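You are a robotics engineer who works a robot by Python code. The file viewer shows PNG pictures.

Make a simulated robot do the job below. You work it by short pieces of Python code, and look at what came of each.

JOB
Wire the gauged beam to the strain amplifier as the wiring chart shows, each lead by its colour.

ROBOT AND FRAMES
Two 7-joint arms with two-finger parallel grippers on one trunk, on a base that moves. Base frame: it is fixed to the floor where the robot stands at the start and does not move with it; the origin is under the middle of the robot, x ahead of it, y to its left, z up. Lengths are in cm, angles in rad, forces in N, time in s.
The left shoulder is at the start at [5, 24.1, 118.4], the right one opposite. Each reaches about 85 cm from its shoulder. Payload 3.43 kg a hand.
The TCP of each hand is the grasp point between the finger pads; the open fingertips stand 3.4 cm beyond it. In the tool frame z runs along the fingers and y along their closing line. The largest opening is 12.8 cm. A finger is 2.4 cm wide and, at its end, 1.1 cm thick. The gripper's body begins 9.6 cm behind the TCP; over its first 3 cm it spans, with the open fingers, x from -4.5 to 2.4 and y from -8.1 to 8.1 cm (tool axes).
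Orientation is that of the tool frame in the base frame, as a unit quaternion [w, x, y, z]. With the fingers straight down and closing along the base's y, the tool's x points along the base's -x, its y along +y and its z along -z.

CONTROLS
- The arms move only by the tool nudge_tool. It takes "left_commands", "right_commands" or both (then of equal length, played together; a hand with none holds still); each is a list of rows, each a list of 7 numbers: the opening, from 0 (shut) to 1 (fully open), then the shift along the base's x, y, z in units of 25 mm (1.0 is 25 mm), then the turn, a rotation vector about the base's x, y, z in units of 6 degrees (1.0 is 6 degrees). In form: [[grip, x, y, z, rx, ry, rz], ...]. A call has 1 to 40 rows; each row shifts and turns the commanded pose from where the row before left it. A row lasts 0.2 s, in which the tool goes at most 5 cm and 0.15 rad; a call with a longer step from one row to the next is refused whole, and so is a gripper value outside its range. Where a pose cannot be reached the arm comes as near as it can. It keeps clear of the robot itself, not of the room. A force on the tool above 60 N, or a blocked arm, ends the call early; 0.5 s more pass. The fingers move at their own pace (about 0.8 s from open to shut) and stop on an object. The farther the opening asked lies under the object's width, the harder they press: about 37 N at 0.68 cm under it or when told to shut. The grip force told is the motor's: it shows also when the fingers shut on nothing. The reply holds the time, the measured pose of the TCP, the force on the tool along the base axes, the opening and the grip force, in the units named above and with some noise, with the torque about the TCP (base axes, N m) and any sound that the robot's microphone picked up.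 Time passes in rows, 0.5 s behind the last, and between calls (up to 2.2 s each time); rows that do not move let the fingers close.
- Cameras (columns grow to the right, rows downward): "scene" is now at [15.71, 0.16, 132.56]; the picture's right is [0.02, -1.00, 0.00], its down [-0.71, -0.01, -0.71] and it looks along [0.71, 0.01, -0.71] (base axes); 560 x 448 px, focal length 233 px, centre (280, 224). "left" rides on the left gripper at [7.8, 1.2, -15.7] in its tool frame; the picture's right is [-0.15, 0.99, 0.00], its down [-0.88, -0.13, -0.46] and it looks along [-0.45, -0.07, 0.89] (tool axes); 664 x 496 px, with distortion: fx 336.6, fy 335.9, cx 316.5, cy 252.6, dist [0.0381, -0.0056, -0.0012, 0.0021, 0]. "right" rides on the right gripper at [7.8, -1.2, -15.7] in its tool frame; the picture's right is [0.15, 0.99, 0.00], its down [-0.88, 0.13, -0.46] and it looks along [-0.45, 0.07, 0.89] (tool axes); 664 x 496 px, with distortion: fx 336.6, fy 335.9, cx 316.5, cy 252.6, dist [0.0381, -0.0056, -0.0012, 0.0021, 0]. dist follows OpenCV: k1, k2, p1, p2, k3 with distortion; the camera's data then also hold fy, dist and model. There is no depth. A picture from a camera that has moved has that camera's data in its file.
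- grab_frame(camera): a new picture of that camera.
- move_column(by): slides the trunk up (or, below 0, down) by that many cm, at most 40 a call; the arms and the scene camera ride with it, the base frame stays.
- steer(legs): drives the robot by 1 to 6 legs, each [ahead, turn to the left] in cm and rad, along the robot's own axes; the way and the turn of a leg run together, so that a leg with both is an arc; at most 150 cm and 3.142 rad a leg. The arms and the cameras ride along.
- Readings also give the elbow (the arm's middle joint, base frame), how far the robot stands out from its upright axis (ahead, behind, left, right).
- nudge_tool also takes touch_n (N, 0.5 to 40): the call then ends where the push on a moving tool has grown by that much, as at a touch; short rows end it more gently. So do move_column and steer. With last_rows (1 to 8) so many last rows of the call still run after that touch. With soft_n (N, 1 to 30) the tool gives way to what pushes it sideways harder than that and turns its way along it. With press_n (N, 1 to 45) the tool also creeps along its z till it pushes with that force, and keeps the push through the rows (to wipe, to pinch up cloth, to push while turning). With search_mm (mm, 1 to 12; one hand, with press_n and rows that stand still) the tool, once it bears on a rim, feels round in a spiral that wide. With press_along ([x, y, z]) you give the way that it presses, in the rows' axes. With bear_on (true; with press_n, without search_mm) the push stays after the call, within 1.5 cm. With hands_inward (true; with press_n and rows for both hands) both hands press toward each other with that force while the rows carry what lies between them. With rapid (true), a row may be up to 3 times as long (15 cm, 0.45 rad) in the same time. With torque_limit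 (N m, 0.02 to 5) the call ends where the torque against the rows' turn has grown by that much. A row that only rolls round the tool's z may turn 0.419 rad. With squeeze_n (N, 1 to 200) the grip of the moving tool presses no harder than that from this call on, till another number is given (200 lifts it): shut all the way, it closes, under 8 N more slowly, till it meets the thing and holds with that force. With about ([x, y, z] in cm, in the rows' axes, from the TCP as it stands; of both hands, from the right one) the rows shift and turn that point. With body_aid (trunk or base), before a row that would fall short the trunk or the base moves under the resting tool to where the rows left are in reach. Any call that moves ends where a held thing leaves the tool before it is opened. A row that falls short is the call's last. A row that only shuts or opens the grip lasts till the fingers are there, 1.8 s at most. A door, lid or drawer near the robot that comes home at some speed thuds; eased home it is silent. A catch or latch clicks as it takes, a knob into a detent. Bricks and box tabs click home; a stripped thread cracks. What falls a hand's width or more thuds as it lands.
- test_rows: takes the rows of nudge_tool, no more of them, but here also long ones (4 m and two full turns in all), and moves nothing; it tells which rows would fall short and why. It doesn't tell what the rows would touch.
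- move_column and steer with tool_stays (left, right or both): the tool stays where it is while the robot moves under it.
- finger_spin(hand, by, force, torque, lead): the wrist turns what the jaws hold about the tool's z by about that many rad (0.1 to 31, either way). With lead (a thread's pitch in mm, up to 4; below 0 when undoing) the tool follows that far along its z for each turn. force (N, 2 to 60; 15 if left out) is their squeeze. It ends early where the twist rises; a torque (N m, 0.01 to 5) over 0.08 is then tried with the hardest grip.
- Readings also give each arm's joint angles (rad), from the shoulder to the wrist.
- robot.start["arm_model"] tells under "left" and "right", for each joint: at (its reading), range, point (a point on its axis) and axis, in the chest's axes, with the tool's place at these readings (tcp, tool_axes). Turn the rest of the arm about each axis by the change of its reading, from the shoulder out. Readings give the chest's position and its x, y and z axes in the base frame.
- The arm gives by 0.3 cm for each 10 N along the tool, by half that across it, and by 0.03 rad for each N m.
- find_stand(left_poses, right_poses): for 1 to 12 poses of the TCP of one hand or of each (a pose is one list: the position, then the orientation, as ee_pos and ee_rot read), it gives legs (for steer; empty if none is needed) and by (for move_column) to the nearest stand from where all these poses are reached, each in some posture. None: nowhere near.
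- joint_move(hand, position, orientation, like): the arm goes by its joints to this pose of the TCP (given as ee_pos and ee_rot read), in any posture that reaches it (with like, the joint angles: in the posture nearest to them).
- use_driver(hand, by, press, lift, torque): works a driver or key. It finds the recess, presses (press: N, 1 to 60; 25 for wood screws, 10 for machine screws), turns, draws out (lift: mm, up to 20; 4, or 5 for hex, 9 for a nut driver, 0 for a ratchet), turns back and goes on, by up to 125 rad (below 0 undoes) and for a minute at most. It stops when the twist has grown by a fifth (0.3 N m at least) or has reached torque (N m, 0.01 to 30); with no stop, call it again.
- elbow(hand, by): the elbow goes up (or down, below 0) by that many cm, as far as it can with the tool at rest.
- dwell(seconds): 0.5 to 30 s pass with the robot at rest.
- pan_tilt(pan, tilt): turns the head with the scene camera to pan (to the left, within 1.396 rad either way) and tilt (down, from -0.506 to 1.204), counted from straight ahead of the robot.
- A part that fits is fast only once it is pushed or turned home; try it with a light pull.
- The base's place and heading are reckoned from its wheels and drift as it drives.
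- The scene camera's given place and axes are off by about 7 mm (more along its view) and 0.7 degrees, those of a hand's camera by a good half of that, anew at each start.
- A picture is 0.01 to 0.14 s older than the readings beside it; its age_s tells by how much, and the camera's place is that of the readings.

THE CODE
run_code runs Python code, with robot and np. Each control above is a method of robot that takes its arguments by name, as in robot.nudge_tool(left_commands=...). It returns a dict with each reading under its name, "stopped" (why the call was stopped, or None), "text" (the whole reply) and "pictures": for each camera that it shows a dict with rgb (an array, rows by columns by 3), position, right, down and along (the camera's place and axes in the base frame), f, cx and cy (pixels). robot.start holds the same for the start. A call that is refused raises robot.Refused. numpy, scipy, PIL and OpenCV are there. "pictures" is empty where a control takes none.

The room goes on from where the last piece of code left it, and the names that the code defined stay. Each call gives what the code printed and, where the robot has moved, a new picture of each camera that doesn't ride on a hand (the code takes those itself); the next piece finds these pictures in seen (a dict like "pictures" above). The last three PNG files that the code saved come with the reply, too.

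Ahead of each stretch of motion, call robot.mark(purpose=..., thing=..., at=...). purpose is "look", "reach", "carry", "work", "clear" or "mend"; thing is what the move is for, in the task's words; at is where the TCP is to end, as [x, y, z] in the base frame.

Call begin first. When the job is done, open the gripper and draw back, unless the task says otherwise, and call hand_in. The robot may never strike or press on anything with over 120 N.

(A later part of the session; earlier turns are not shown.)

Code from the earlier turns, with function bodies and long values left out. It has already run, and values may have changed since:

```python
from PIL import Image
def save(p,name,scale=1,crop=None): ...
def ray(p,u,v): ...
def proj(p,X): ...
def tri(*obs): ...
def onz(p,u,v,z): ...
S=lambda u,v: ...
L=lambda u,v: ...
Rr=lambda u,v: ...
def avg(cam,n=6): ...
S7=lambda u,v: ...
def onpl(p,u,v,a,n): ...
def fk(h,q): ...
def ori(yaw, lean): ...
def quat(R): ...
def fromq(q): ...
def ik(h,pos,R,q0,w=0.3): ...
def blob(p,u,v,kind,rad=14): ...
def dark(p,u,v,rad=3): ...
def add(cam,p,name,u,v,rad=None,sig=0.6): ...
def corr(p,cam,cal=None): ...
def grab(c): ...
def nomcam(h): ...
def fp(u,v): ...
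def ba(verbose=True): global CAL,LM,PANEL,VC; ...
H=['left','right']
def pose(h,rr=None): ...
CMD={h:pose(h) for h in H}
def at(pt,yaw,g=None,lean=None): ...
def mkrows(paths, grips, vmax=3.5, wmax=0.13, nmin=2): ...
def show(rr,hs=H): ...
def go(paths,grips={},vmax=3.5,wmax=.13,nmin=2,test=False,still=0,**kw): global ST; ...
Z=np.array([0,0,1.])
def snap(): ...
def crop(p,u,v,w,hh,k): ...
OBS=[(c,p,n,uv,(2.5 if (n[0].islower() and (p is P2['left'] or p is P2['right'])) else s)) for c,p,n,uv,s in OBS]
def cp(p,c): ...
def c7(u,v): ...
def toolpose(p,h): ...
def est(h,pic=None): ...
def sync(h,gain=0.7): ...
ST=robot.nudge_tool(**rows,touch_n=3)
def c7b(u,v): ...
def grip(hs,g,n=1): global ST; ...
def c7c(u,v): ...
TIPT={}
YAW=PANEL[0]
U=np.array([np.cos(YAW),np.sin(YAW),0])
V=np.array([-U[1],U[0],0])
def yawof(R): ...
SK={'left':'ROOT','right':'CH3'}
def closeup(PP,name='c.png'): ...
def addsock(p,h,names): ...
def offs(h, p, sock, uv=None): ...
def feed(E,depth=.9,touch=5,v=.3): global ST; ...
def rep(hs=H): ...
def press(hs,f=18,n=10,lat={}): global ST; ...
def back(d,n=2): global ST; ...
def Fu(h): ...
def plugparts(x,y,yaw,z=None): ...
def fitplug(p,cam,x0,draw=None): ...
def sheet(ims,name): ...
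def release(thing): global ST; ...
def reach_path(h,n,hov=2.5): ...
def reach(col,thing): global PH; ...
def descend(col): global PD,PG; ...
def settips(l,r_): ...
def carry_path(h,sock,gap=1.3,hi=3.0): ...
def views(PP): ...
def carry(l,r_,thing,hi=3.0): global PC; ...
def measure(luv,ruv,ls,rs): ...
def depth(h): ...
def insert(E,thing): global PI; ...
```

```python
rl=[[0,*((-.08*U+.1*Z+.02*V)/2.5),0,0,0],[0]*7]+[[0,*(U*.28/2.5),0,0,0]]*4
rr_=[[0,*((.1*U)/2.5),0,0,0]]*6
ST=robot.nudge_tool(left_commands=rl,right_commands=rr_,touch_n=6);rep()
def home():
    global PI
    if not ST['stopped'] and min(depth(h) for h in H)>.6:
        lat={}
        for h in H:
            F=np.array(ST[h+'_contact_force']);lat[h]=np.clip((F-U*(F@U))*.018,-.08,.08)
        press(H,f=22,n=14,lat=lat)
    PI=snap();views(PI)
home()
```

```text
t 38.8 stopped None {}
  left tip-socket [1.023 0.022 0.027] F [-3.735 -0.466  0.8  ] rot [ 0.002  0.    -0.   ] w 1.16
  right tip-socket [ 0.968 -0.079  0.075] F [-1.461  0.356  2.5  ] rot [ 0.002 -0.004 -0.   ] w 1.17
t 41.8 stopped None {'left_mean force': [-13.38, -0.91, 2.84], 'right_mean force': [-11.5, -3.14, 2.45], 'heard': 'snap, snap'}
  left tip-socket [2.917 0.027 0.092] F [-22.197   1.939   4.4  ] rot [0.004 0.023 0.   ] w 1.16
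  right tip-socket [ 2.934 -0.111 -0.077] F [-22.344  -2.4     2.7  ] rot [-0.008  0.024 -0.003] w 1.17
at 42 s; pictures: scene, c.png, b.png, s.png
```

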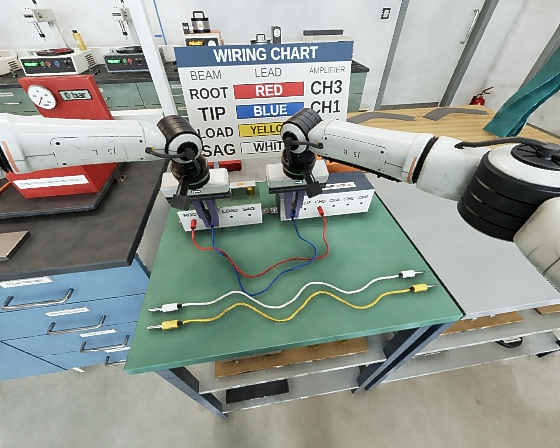

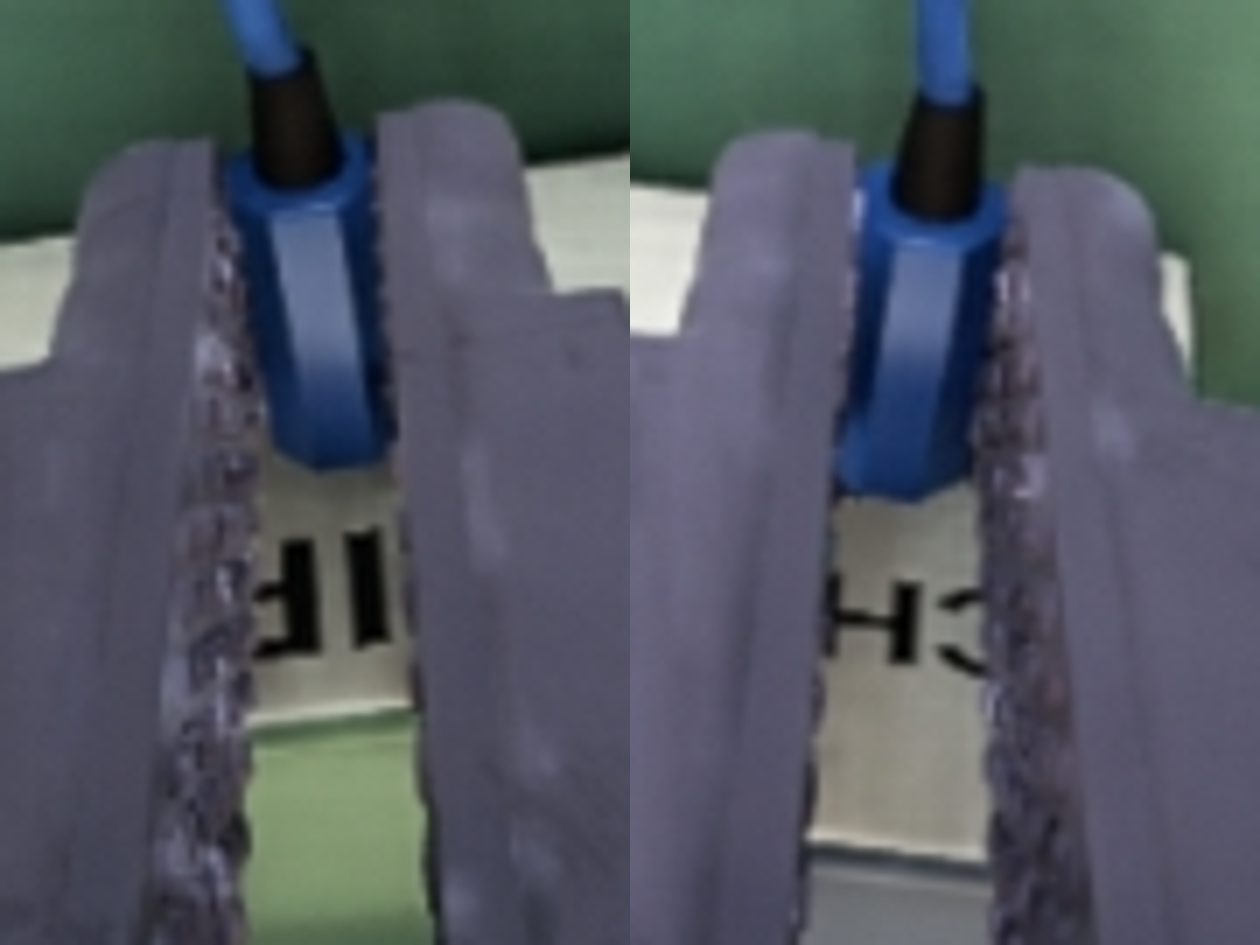

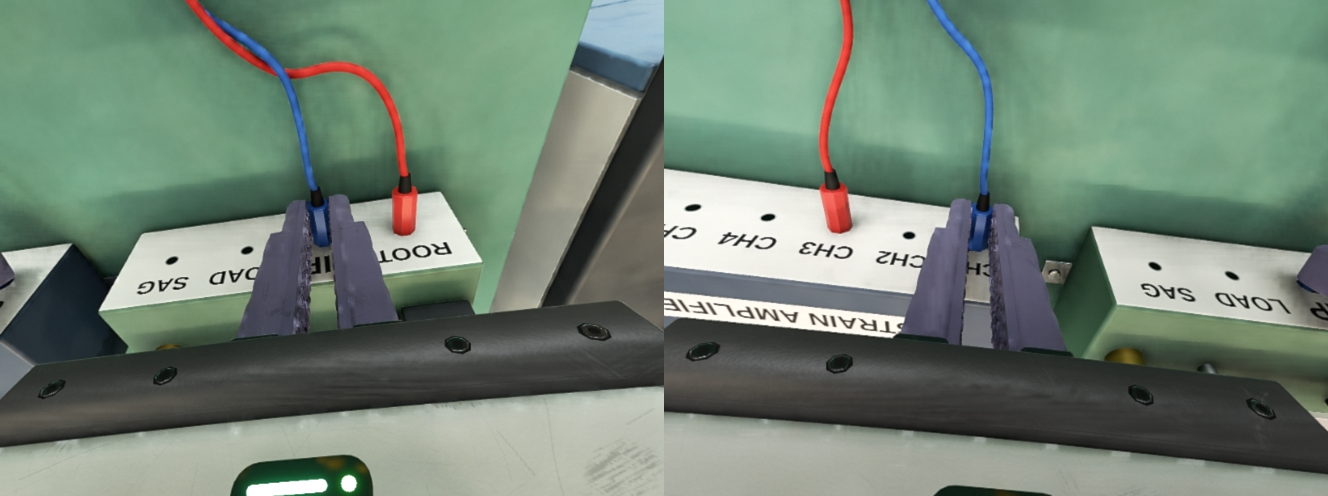

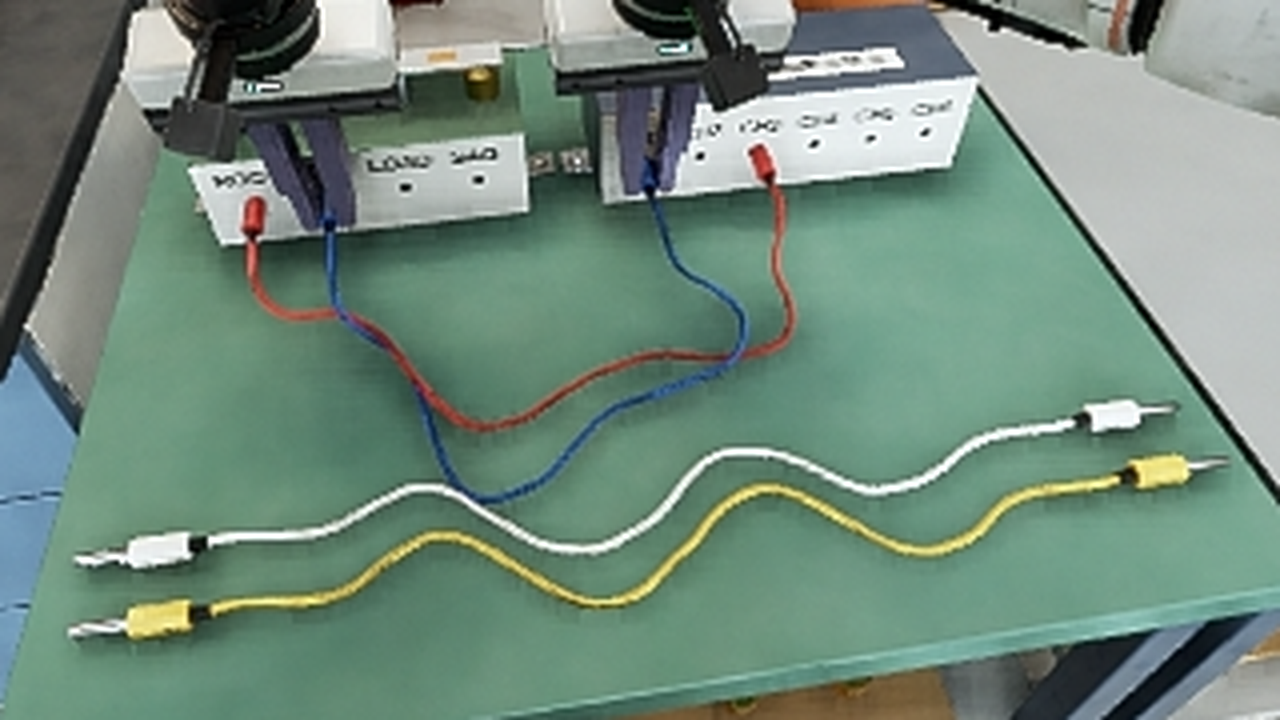

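```python
def pulltest():
    back({'left':(3-Fu('left'))/17.6,'right':(3-Fu('right'))/18.8},5)
    if min(Fu(h) for h in H)<2: back({h:float(np.clip((3.5-Fu(h))/21,0,.25)) for h in H},1)
    return min(Fu(h) for h in H)>1.8 and min(depth(h) for h in H)>2.78
if pulltest():
    release('blue lead')
    assert all(ST[h+'_gripper_width']>2.5 for h in H)
    reach('w','white lead')
```

```text
t 43.1 stopped None {}
  left tip-socket [2.878 0.044 0.026] F [2.536 0.573 1.1  ] rot [0.004 0.002 0.002] w 1.16
  right tip-socket [ 2.879 -0.095 -0.011] F [1.354 0.779 1.7  ] rot [ 0.002 -0.004 -0.   ] w 1.17
t 43.4 stopped None {}
  left tip-socket [2.885 0.025 0.04 ] F [1.285 0.385 2.2  ] rot [ 0.004 -0.002  0.002] w 1.16
  right tip-socket [ 2.86  -0.1   -0.024] F [ 5.723  0.221 -0.3  ] rot [ 0.002 -0.004 -0.   ] w 1.17
at 43 s; pictures: scene
```

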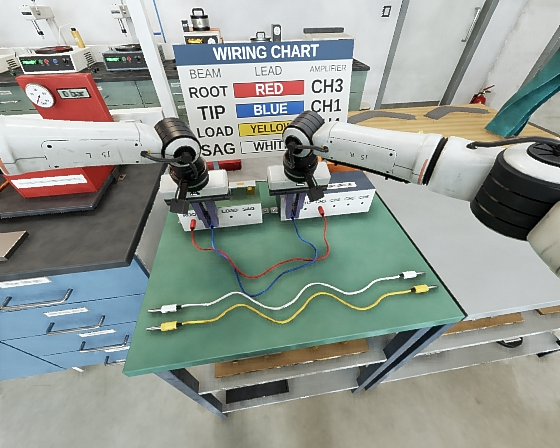

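```python
ST=robot.nudge_tool(left_commands=[[0,*(-U*.1/2.5),0,0,0]]+[[0]*7]*2);rep()
print(np.array(ST['left_mean force'])@U)
if np.array(ST['left_mean force'])@U>2.3 and depth('left')>2.78:
    release('blue lead')
    assert all(ST[h+'_gripper_width']>2.5 for h in H)
    for h in H: CMD[h]=(CMD[h][0]-.15*U,CMD[h][1])
    reach('w','white lead')
```

```text
t 44.1 stopped None {'left_mean force': [4.23, 1.2, 2.55], 'right_mean force': [4.68, 1.04, 0.58]}
  left tip-socket [2.903 0.043 0.035] F [4.622 0.311 2.4  ] rot [ 0.004 -0.004  0.004] w 1.16
  right tip-socket [ 2.861 -0.066 -0.016] F [ 4.588  0.114 -0.3  ] rot [ 0.003 -0.006 -0.   ] w 1.17
4.373209410454243
t 45.4 stopped None {'left_mean force': [0.76, -0.02, 0.26], 'right_mean force': [0.67, -0.03, 0.21]}
  left tip-socket [2.863 0.059 0.144] F [ 0.463  0.325 -0.3  ] rot [ 0.004 -0.002  0.002] w 2.87
  right tip-socket [ 2.857 -0.112  0.029] F [-1.131  0.502  0.   ] rot [ 0.002 -0.004 -0.   ] w 2.75
every row is in reach
t 49.7 stopped None
  left [53.83 22.66 92.13] err [-0.192 -0.01  -0.169] [-0.001 -0.001 -0.002] F [0.6, 0.6, 1.2] w 2.87 0.1
  right [ 62.6  -27.2   92.22] err [-0.143  0.043 -0.079] [-0.002 -0.001 -0.002] F [-0.2, 0.1, -0.5] w 2.75 0.1
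wL [53.716 23.985  1.742] [-0.089  0.18  -0.016]
wR [ 62.796 -28.299  -1.4  ] [-0.13   0.086  0.012]
at 50 s; pictures: scene, a.png, b.png, s.png
```

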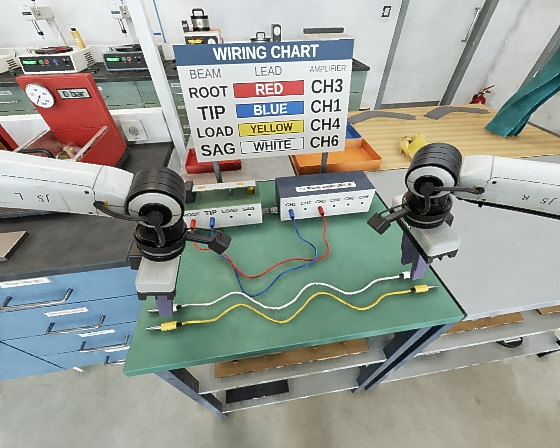

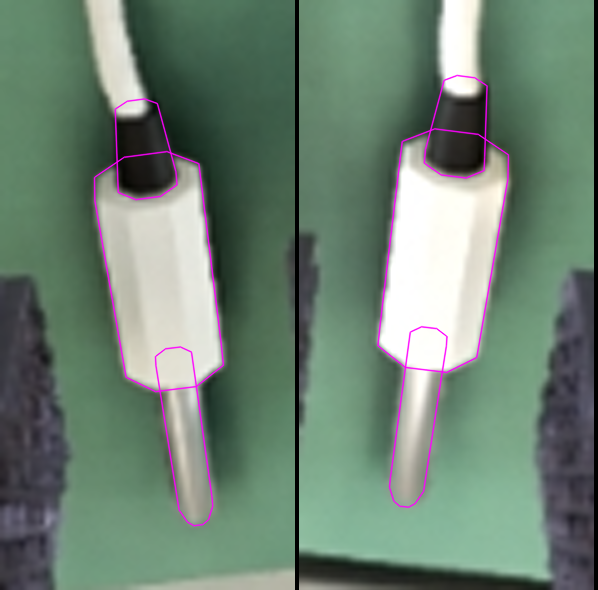

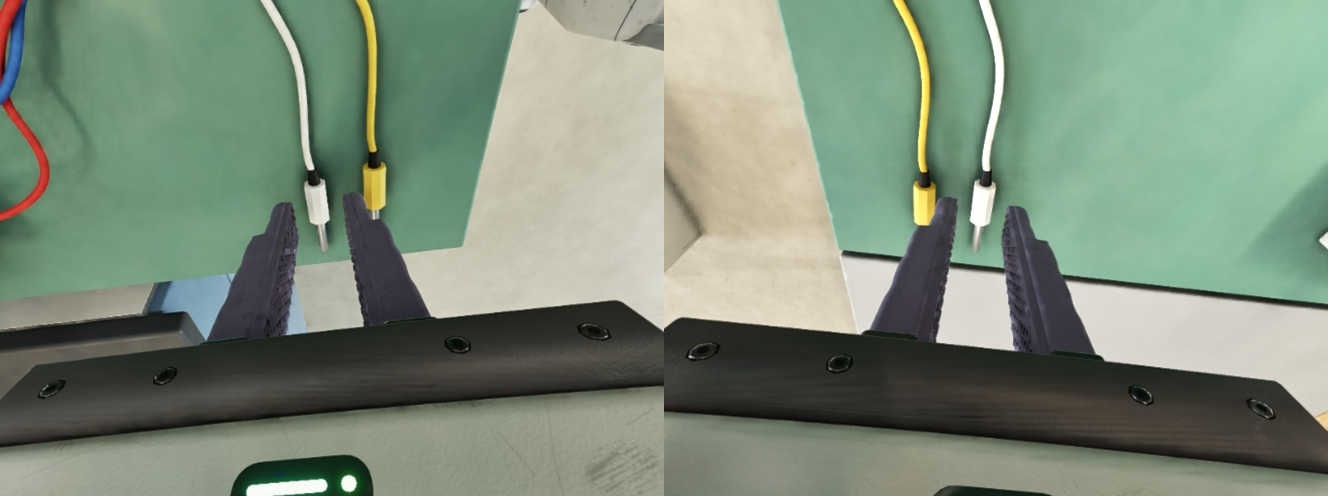

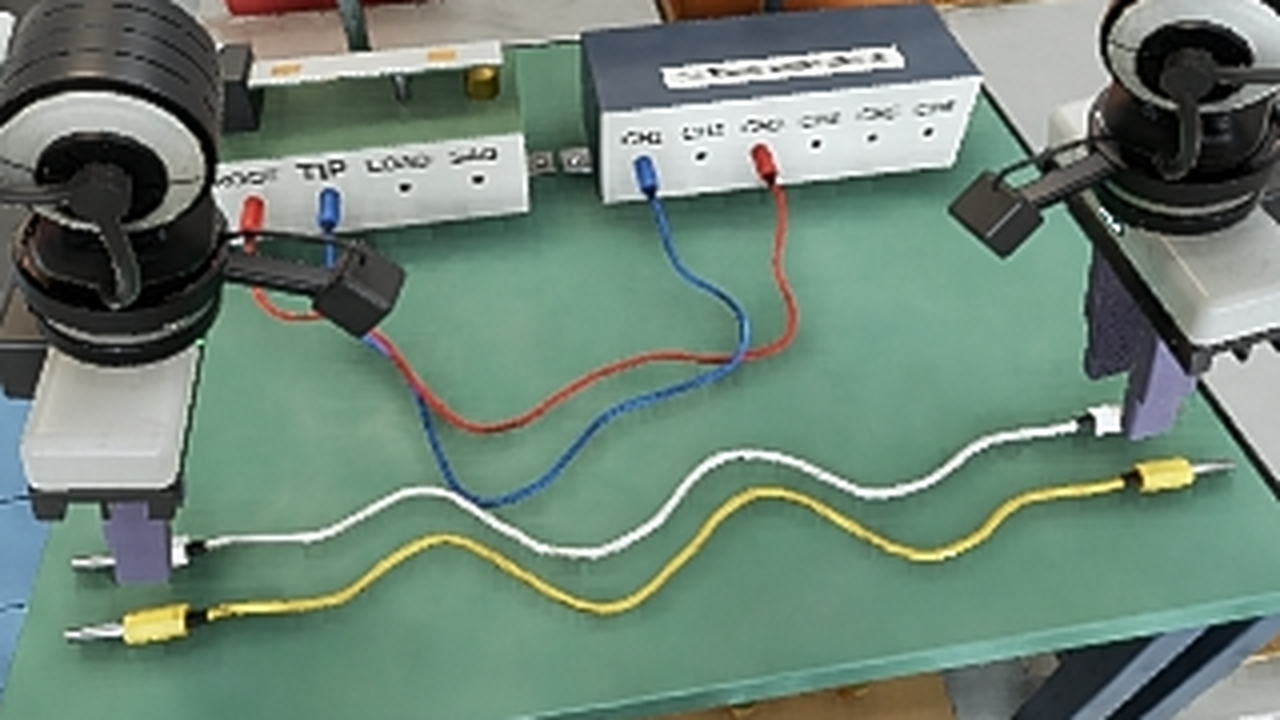

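```python
descend('w')
```

```text
t 51.6 stopped None
  left [54.17 22.66 89.84] err [ 0.222 -0.016  0.041] [-0.001 -0.001 -0.003] F [-0.6, -0.4, -0.7] w 2.87 0.1
  right [ 62.69 -27.06  89.7 ] err [ 0.098  0.013 -0.099] [ 0.001  0.001 -0.004] F [0.5, 0.4, 0.6] w 2.75 0.0
t 52.3 stopped None
  left [54.17 22.66 89.83] err [ 0.222 -0.016  0.031] [-0.001 -0.001 -0.003] F [-0.7, 1.1, -0.6] w 1.17 36.8
  right [ 62.69 -27.14  89.93] err [ 0.098 -0.067  0.131] [0.001 0.002 0.004] F [0.6, 0.1, 0.0] w 1.16 37.6
left hgt 0.7382091667654009
right hgt 0.6681208850195333
at 52 s; pictures: scene, c.png
```

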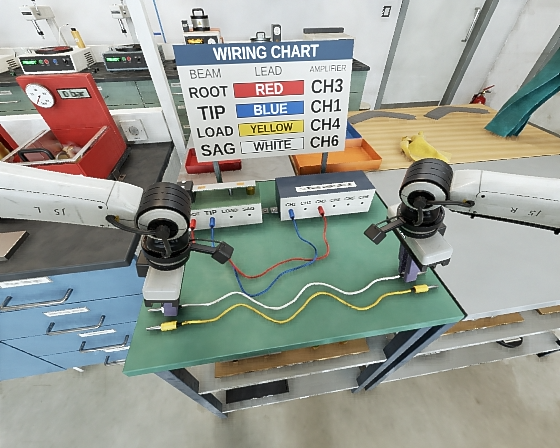

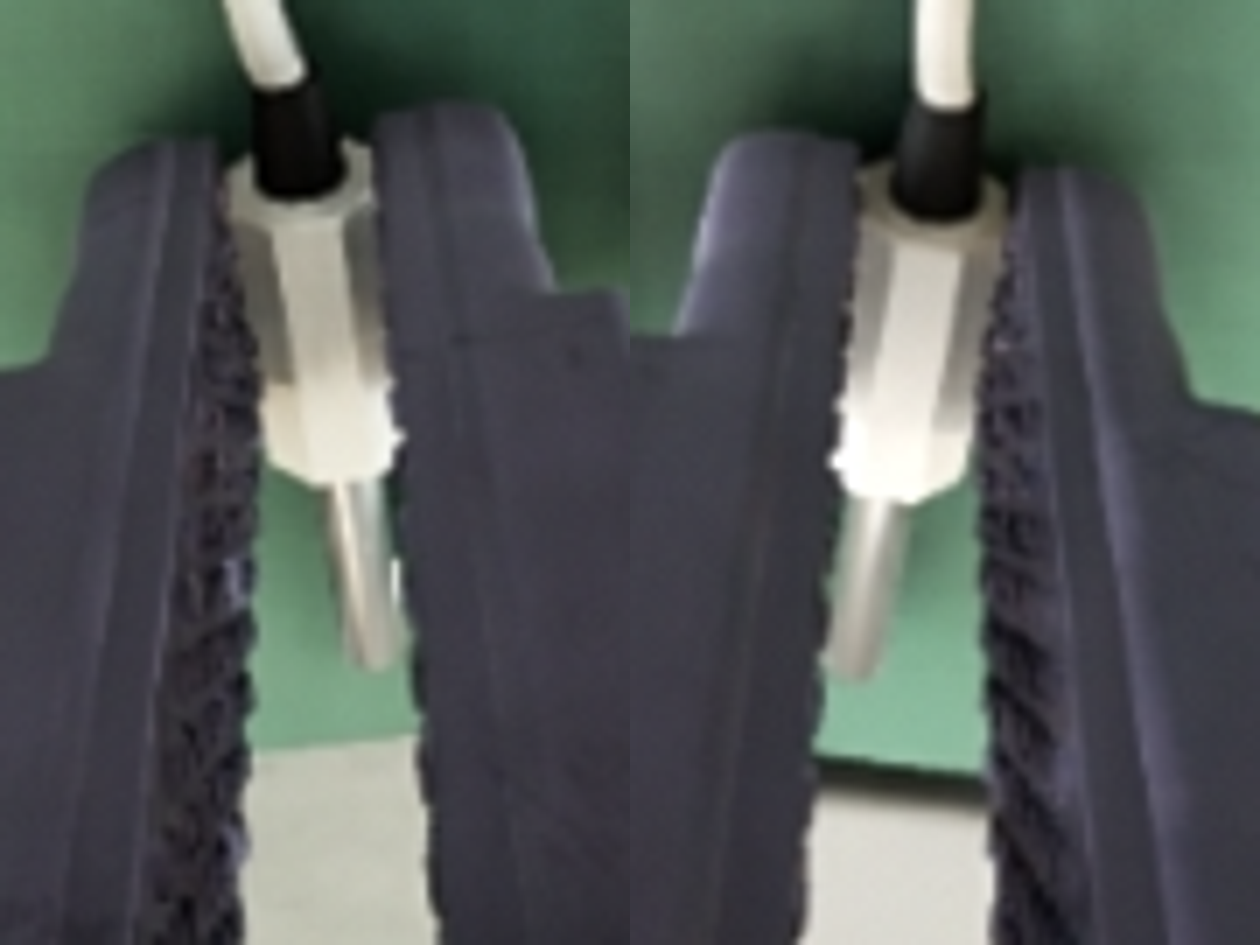

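```python
settips((377,662),(852,675))
BIAS={'left':.03*Z+.02*V,'right':-.08*V}
carry('SAG','CH6','white lead',hi=5)
```

```text
left [-4.61  -0.036  4.303] 5.833470058543789
right [-4.463 -0.068  4.333] 5.700655121049182
every row is in reach
t 56.5 stopped None
  left [72.48  8.84 92.88] err [ 0.079 -0.036  0.007] [0.001 0.    0.004] F [0.3, -0.4, 0.2] w 1.17 37.1
  right [ 78.09 -23.03  92.9 ] err [-0.014  0.052 -0.023] [-0.003 -0.004 -0.007] F [0.1, 0.8, -0.1] w 1.16 36.9
t 56.5 stopped None {}
  left tip-socket [-1.181 -0.044 -0.014] F [ 0.227 -0.446  0.2  ] rot [0.001 0.    0.004] w 1.17
  right tip-socket [-1.309 -0.129 -0.002] F [ 0.236  0.771 -0.1  ] rot [-0.003 -0.004 -0.007] w 1.16
at 57 s; pictures: scene, c.png, b.png, s.png
```

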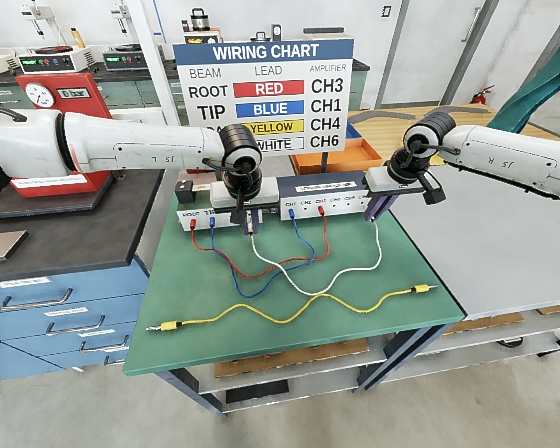

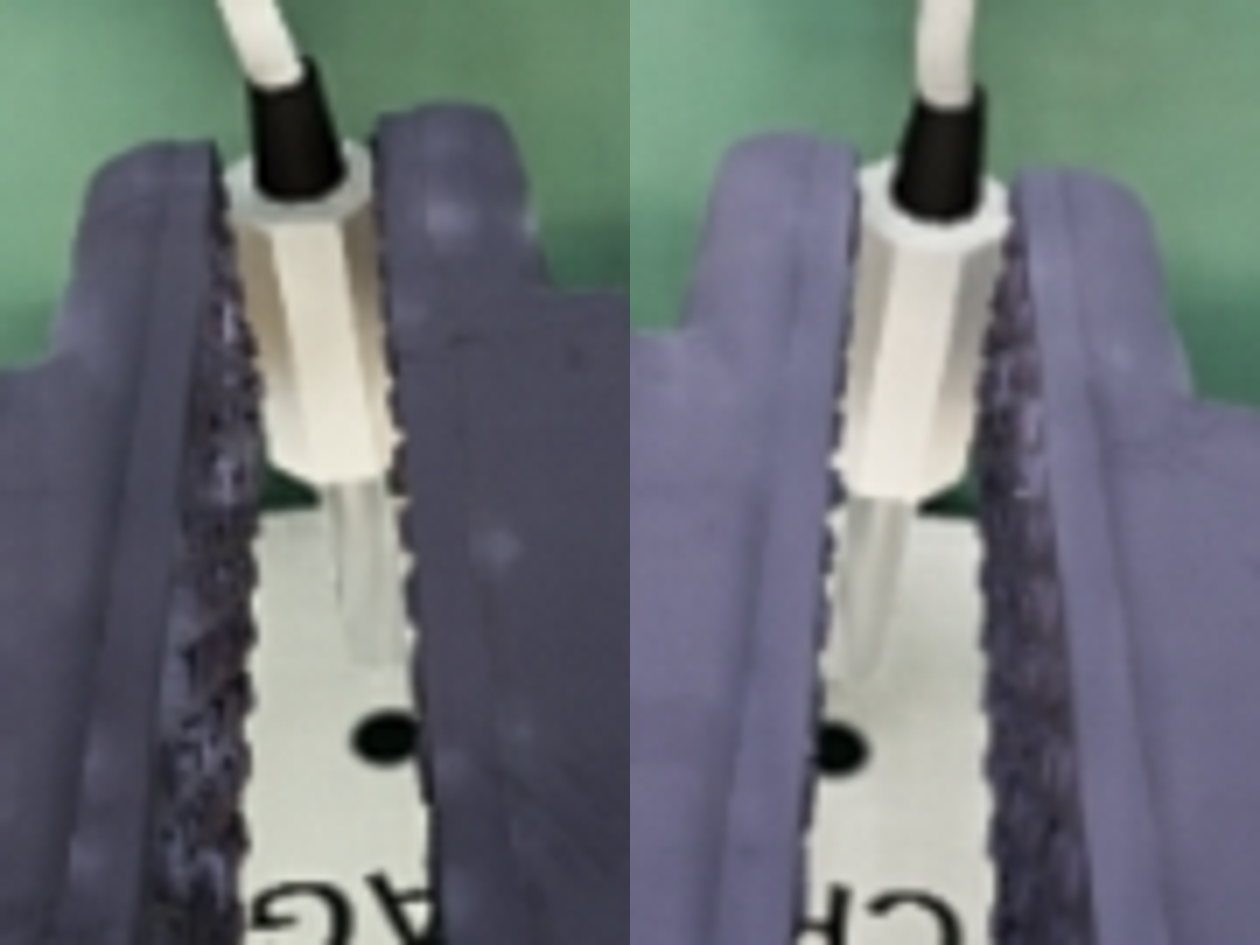

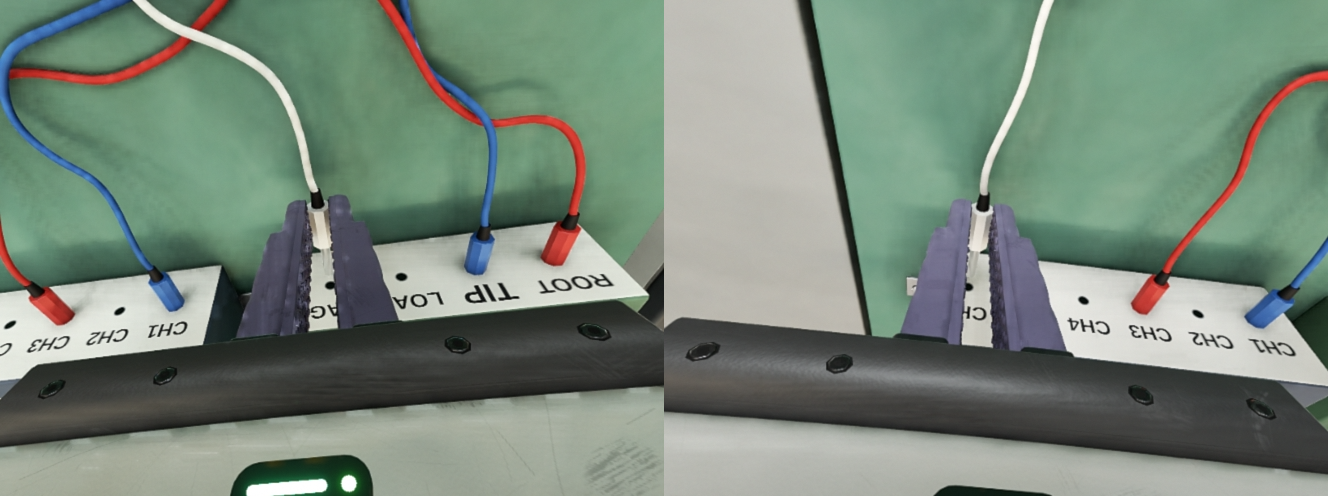

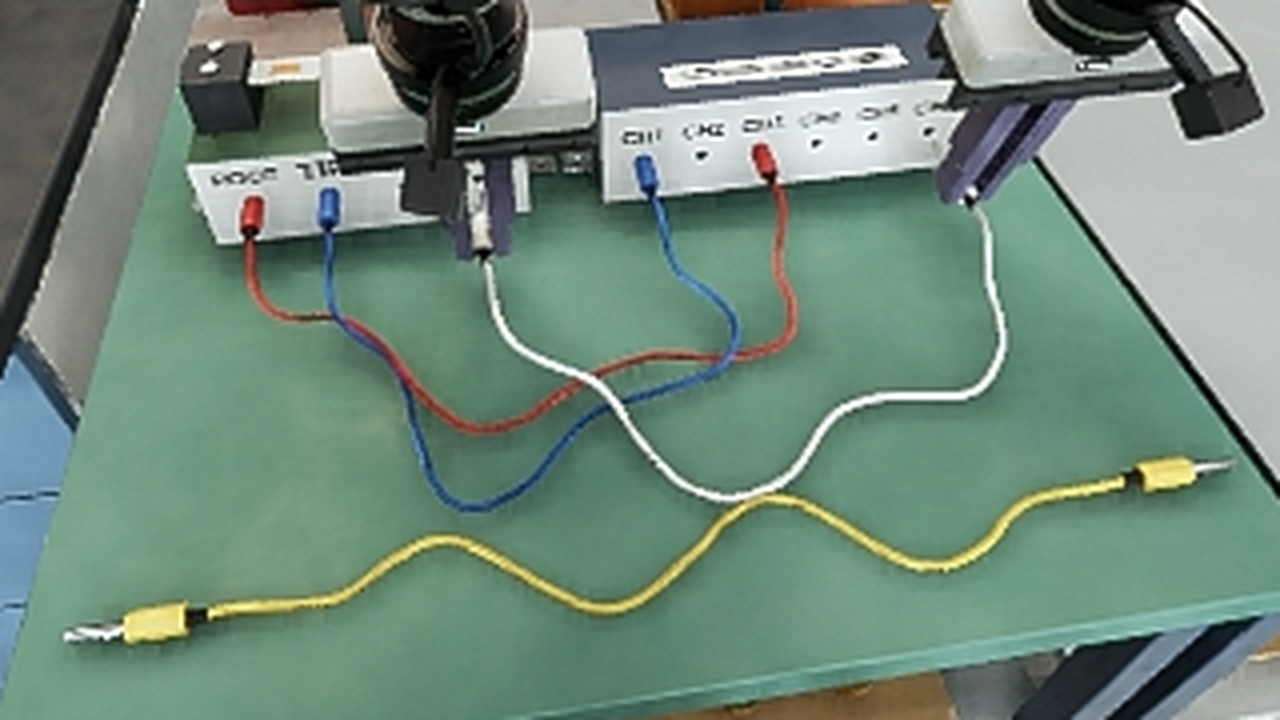

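```python
E=measure((386,738),(833,748),['LOAD','CH2'],['CH4','CH2'])
```

```text
moved right CH4 [419.036 300.074] (np.float64(421.4424912484727), np.float64(300.97587478704133))
moved right CH2 [533.469 313.536] (np.float64(535.733250126937), np.float64(314.54795894269415))
{'scene': array([-0.347, -0.261, -0.392,  0.003, -0.005, -0.001]), 'left': array([-0.161,  0.432,  0.298, -0.002, -0.   , -0.002]), 'right': array([ 0.181,  0.12 ,  0.513, -0.005, -0.009,  0.007])}
tip [0.009 0.126] zplug 86.95764044049695 0.11371710749883089 panel [  0.173  79.791  11.119   4.978  79.769 -15.282   4.196  89.953  89.954] [0.002 0.043 0.126 0.011 0.051 0.113 0.009 0.083 0.084]
left [ 1.168 -0.036 -0.036] [ 1.204  0.035 -0.016]
right [ 1.327 -0.066 -0.178] [ 1.338  0.069 -0.036]
at 57 s; pictures: none, as the robot has not moved
```

```python
insert({'left':[1.18,-.03,0.0],'right':[1.33,-.06,-.07]},'white lead into SAG and CH6')
```

```text
t 58.3 stopped stopped in row 6 (right hand): the force on the tool changed by as much as was asked; the commanded pose now lies on the row's line, as far along as the tool got {}
  left tip-socket [ 0.105 -0.083 -0.066] F [-0.064  0.214  0.   ] rot [0.001 0.    0.004] w 1.17
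  right tip-socket [ 0.098 -0.097  0.06 ] F [-1.568 -0.843  2.4  ] rot [ 0.     0.    -0.001] w 1.16
at 58 s; pictures: scene, c.png, b.png, s.png
```

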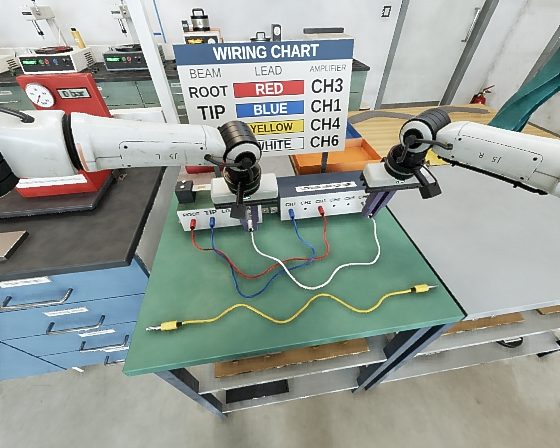

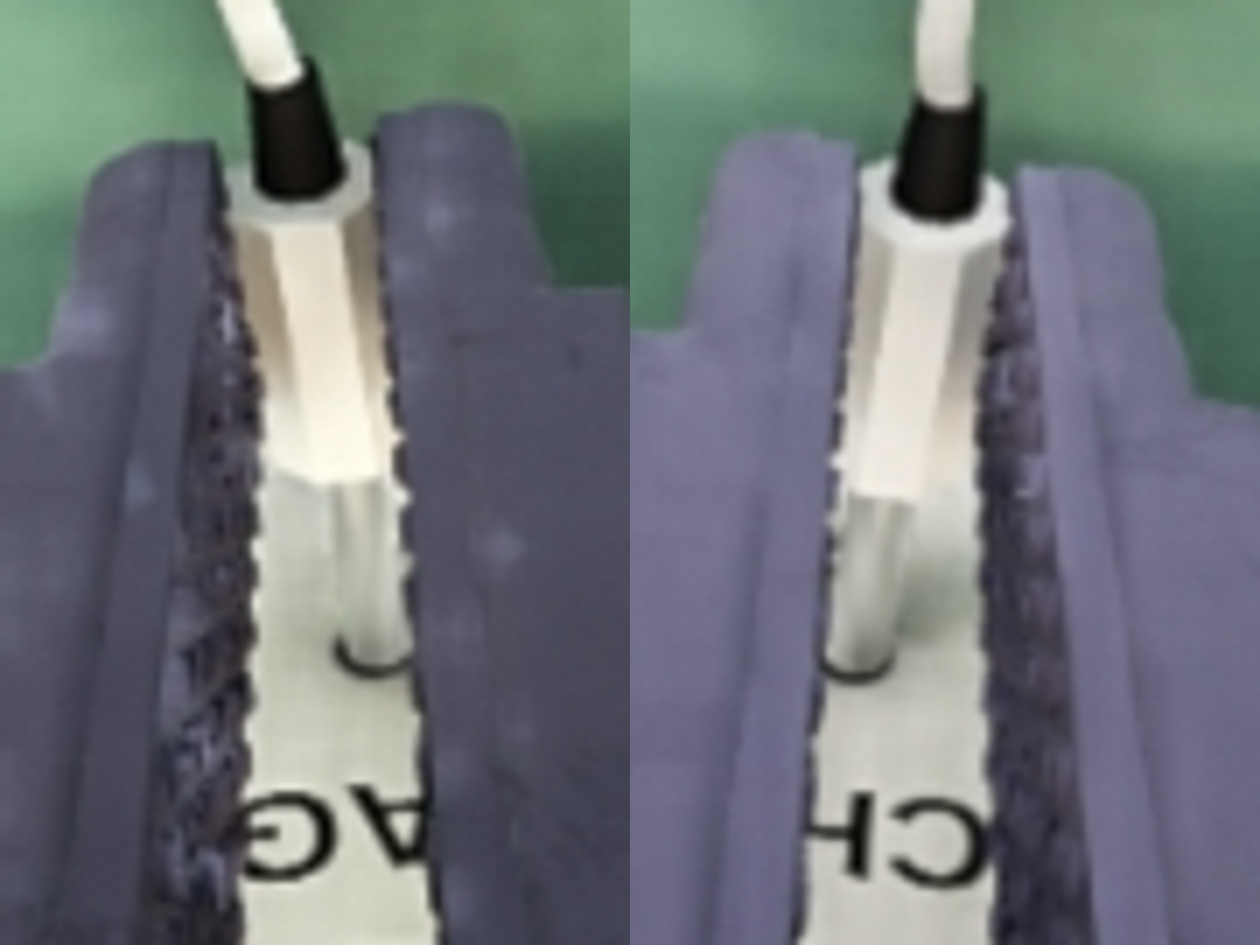

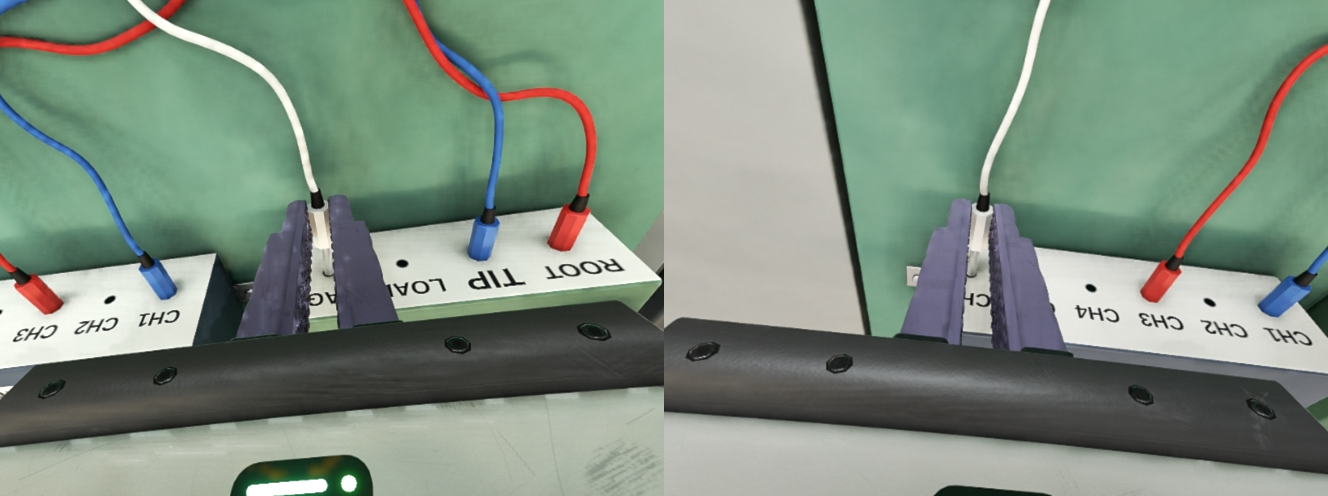

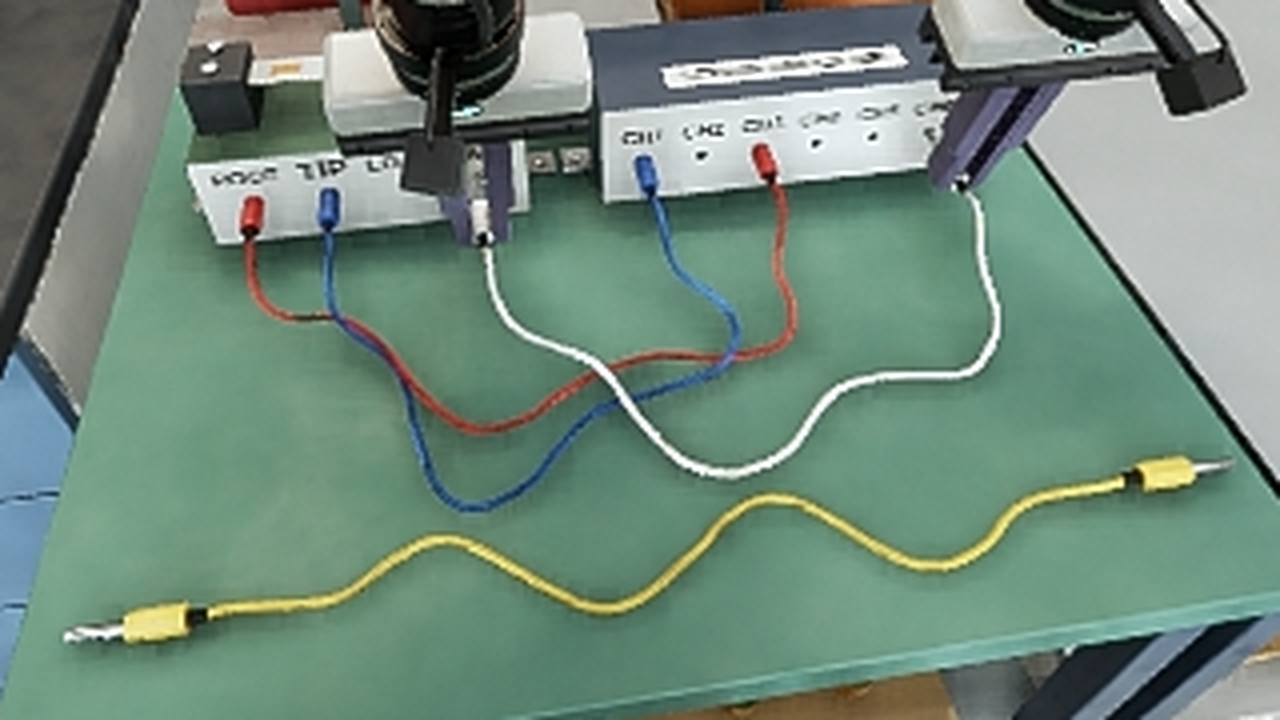

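```python
rl=[[0,*((.02*Z)/2.5),0,0,0]]+[[0,*(U*.25/2.5),0,0,0]]*4
rr_=[[0,*((.07*Z)/2.5),0,0,0]]+[[0,*(U*.25/2.5),0,0,0]]*4
ST=robot.nudge_tool(left_commands=rl,right_commands=rr_,touch_n=8);rep()
home()
```

```text
t 59.6 stopped None {}
  left tip-socket [ 0.972 -0.053  0.043] F [-0.964 -1.456 -1.3  ] rot [-0.001  0.004  0.001] w 1.17
  right tip-socket [ 0.956 -0.099  0.221] F [-2.644 -1.772  3.   ] rot [-0.002  0.002 -0.003] w 1.16
t 62.6 stopped None {'left_mean force': [-13.68, -0.98, 0.65], 'right_mean force': [-11.76, -2.37, 2.54], 'heard': 'snap, snap'}
  left tip-socket [ 3.032 -0.063 -0.042] F [-21.922   3.516   1.2  ] rot [0.004 0.025 0.   ] w 1.17
  right tip-socket [ 2.862 -0.085  0.048] F [-21.067  -0.897   2.6  ] rot [-0.008  0.026 -0.001] w 1.16
at 63 s; pictures: scene, c.png, b.png, s.png
```

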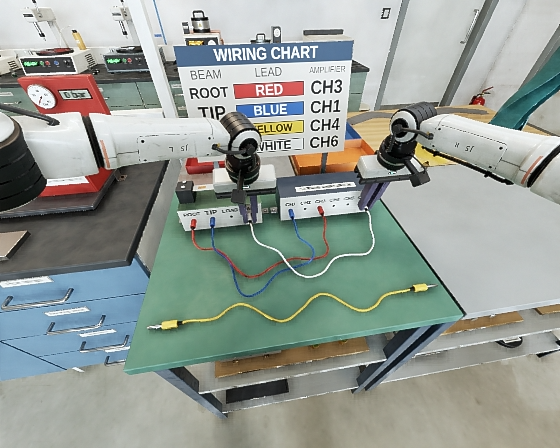

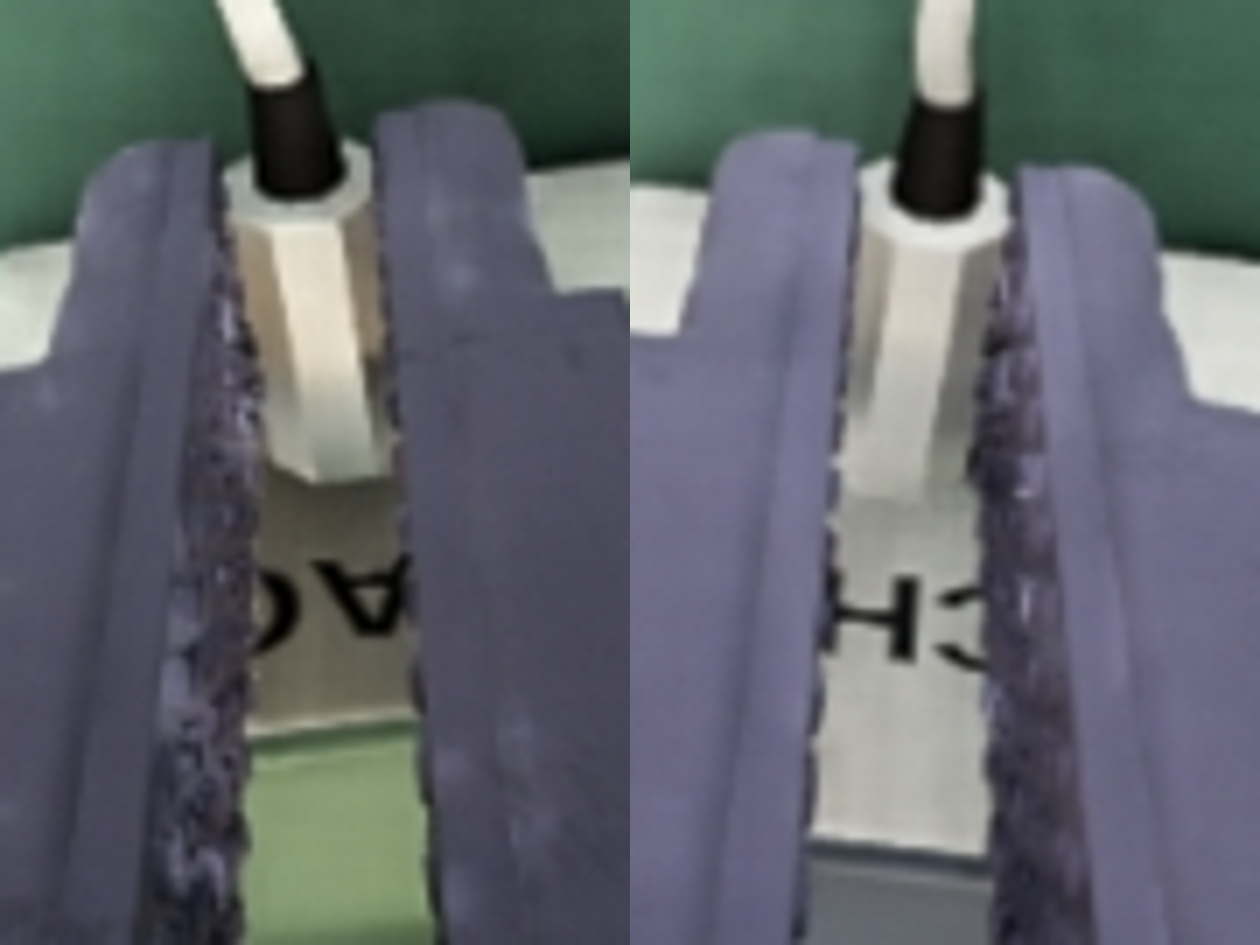

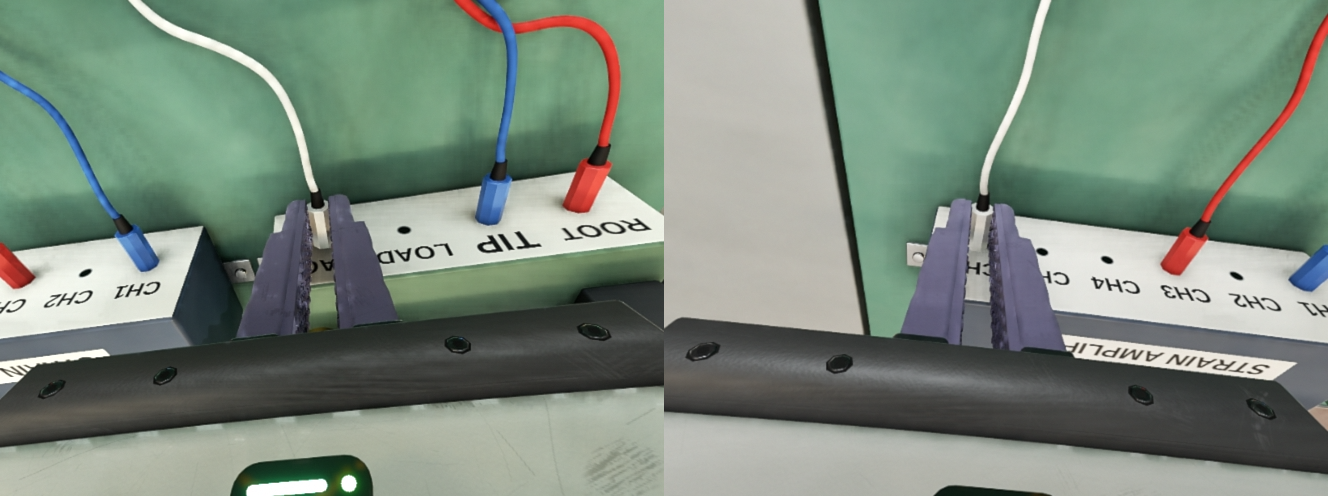

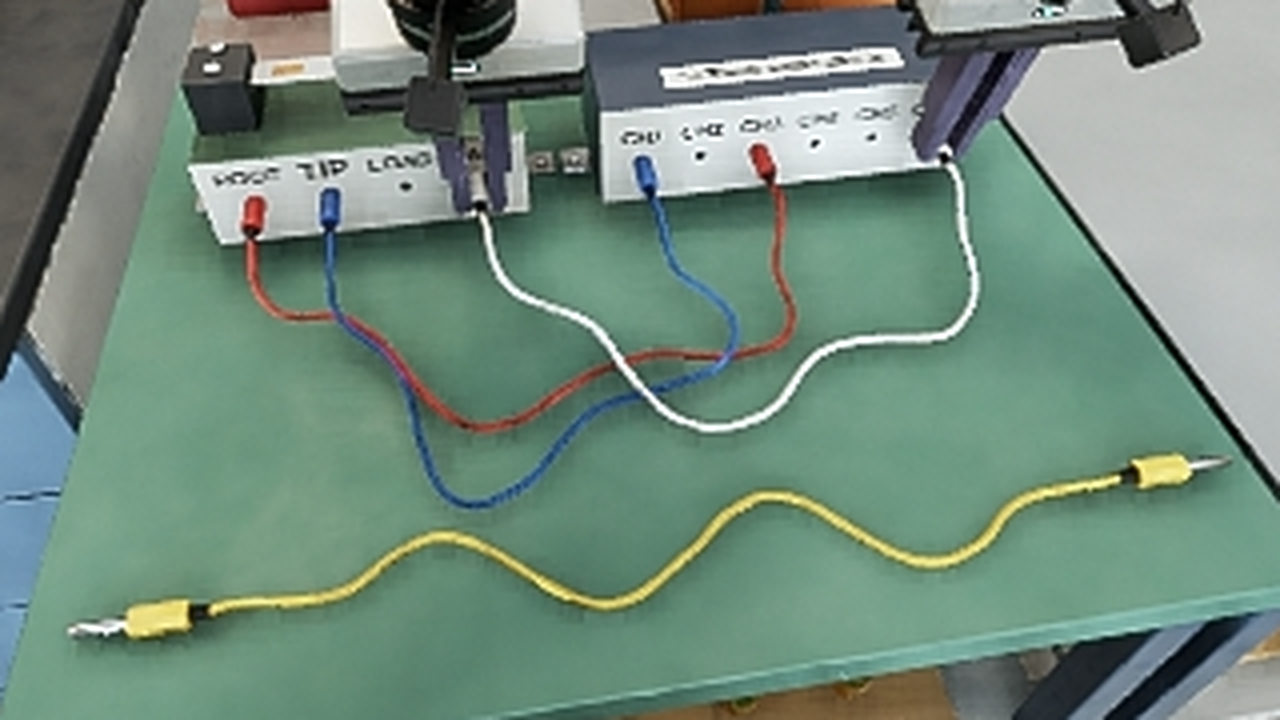

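```python
def pulltest():
    global ST
    d0={h:depth(h) for h in H}
    ST=robot.nudge_tool(**{h+'_commands':[[0,*(-U*x*w/2.5),0,0,0] for w in (.25,.3,.25,.13,.07,0,0)] for h,x in dict(left=1.52,right=1.42).items()});rep()
    f=[np.array(ST[h+'_mean force'])@U for h in H];print('pull',f)
    return min(f)>2.3 and all(depth(h)>d0[h]-.17 for h in H)
if pulltest():
    release('white lead')
    assert all(ST[h+'_gripper_width']>2.5 for h in H)
    for h in H: CMD[h]=(CMD[h][0]-.15*U,CMD[h][1])
    reach('y','yellow lead')
```

```text
t 64.1 stopped None {'left_mean force': [2.86, -0.01, -0.06], 'right_mean force': [4.29, -0.18, -0.52]}
  left tip-socket [ 3.074 -0.084 -0.022] F [ 4.103 -0.918 -0.5  ] rot [ 0.    -0.004  0.001] w 1.17
  right tip-socket [ 2.833 -0.125  0.045] F [ 4.18  -1.642 -0.7  ] rot [-0.002 -0.002 -0.001] w 1.16
pull [np.float64(2.815823194892721), np.float64(4.195408590825688)]
t 65.8 stopped None {'left_mean force': [1.89, 0.02, 0.03], 'right_mean force': [0.79, 0.08, -0.54]}
  left tip-socket [ 2.797 -0.056  0.059] F [0.497 0.522 0.4  ] rot [ 0.    -0.002 -0.001] w 2.78
  right tip-socket [ 2.839 -0.137  0.211] F [-0.03   0.411  0.1  ] rot [-0.002 -0.002 -0.001] w 2.76
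every row is in reach
t 70.0 stopped None
  left [50.66 21.48 92.11] err [ 0.17   0.053 -0.189] [ 0.001 -0.003  0.001] F [0.8, -0.2, -0.7] w 2.78 0.0
  right [ 59.12 -28.43  92.04] err [-0.091  0.024 -0.259] [-0.003  0.002 -0.001] F [0.1, 0.0, -0.7] w 2.76 0.1
yL [50.079 22.453  1.748] [-0.186 -0.108 -0.019]
yR [ 59.121 -29.524  -1.4  ] [-0.26   0.074  0.023]
at 70 s; pictures: scene, a.png, b.png, s.png
```

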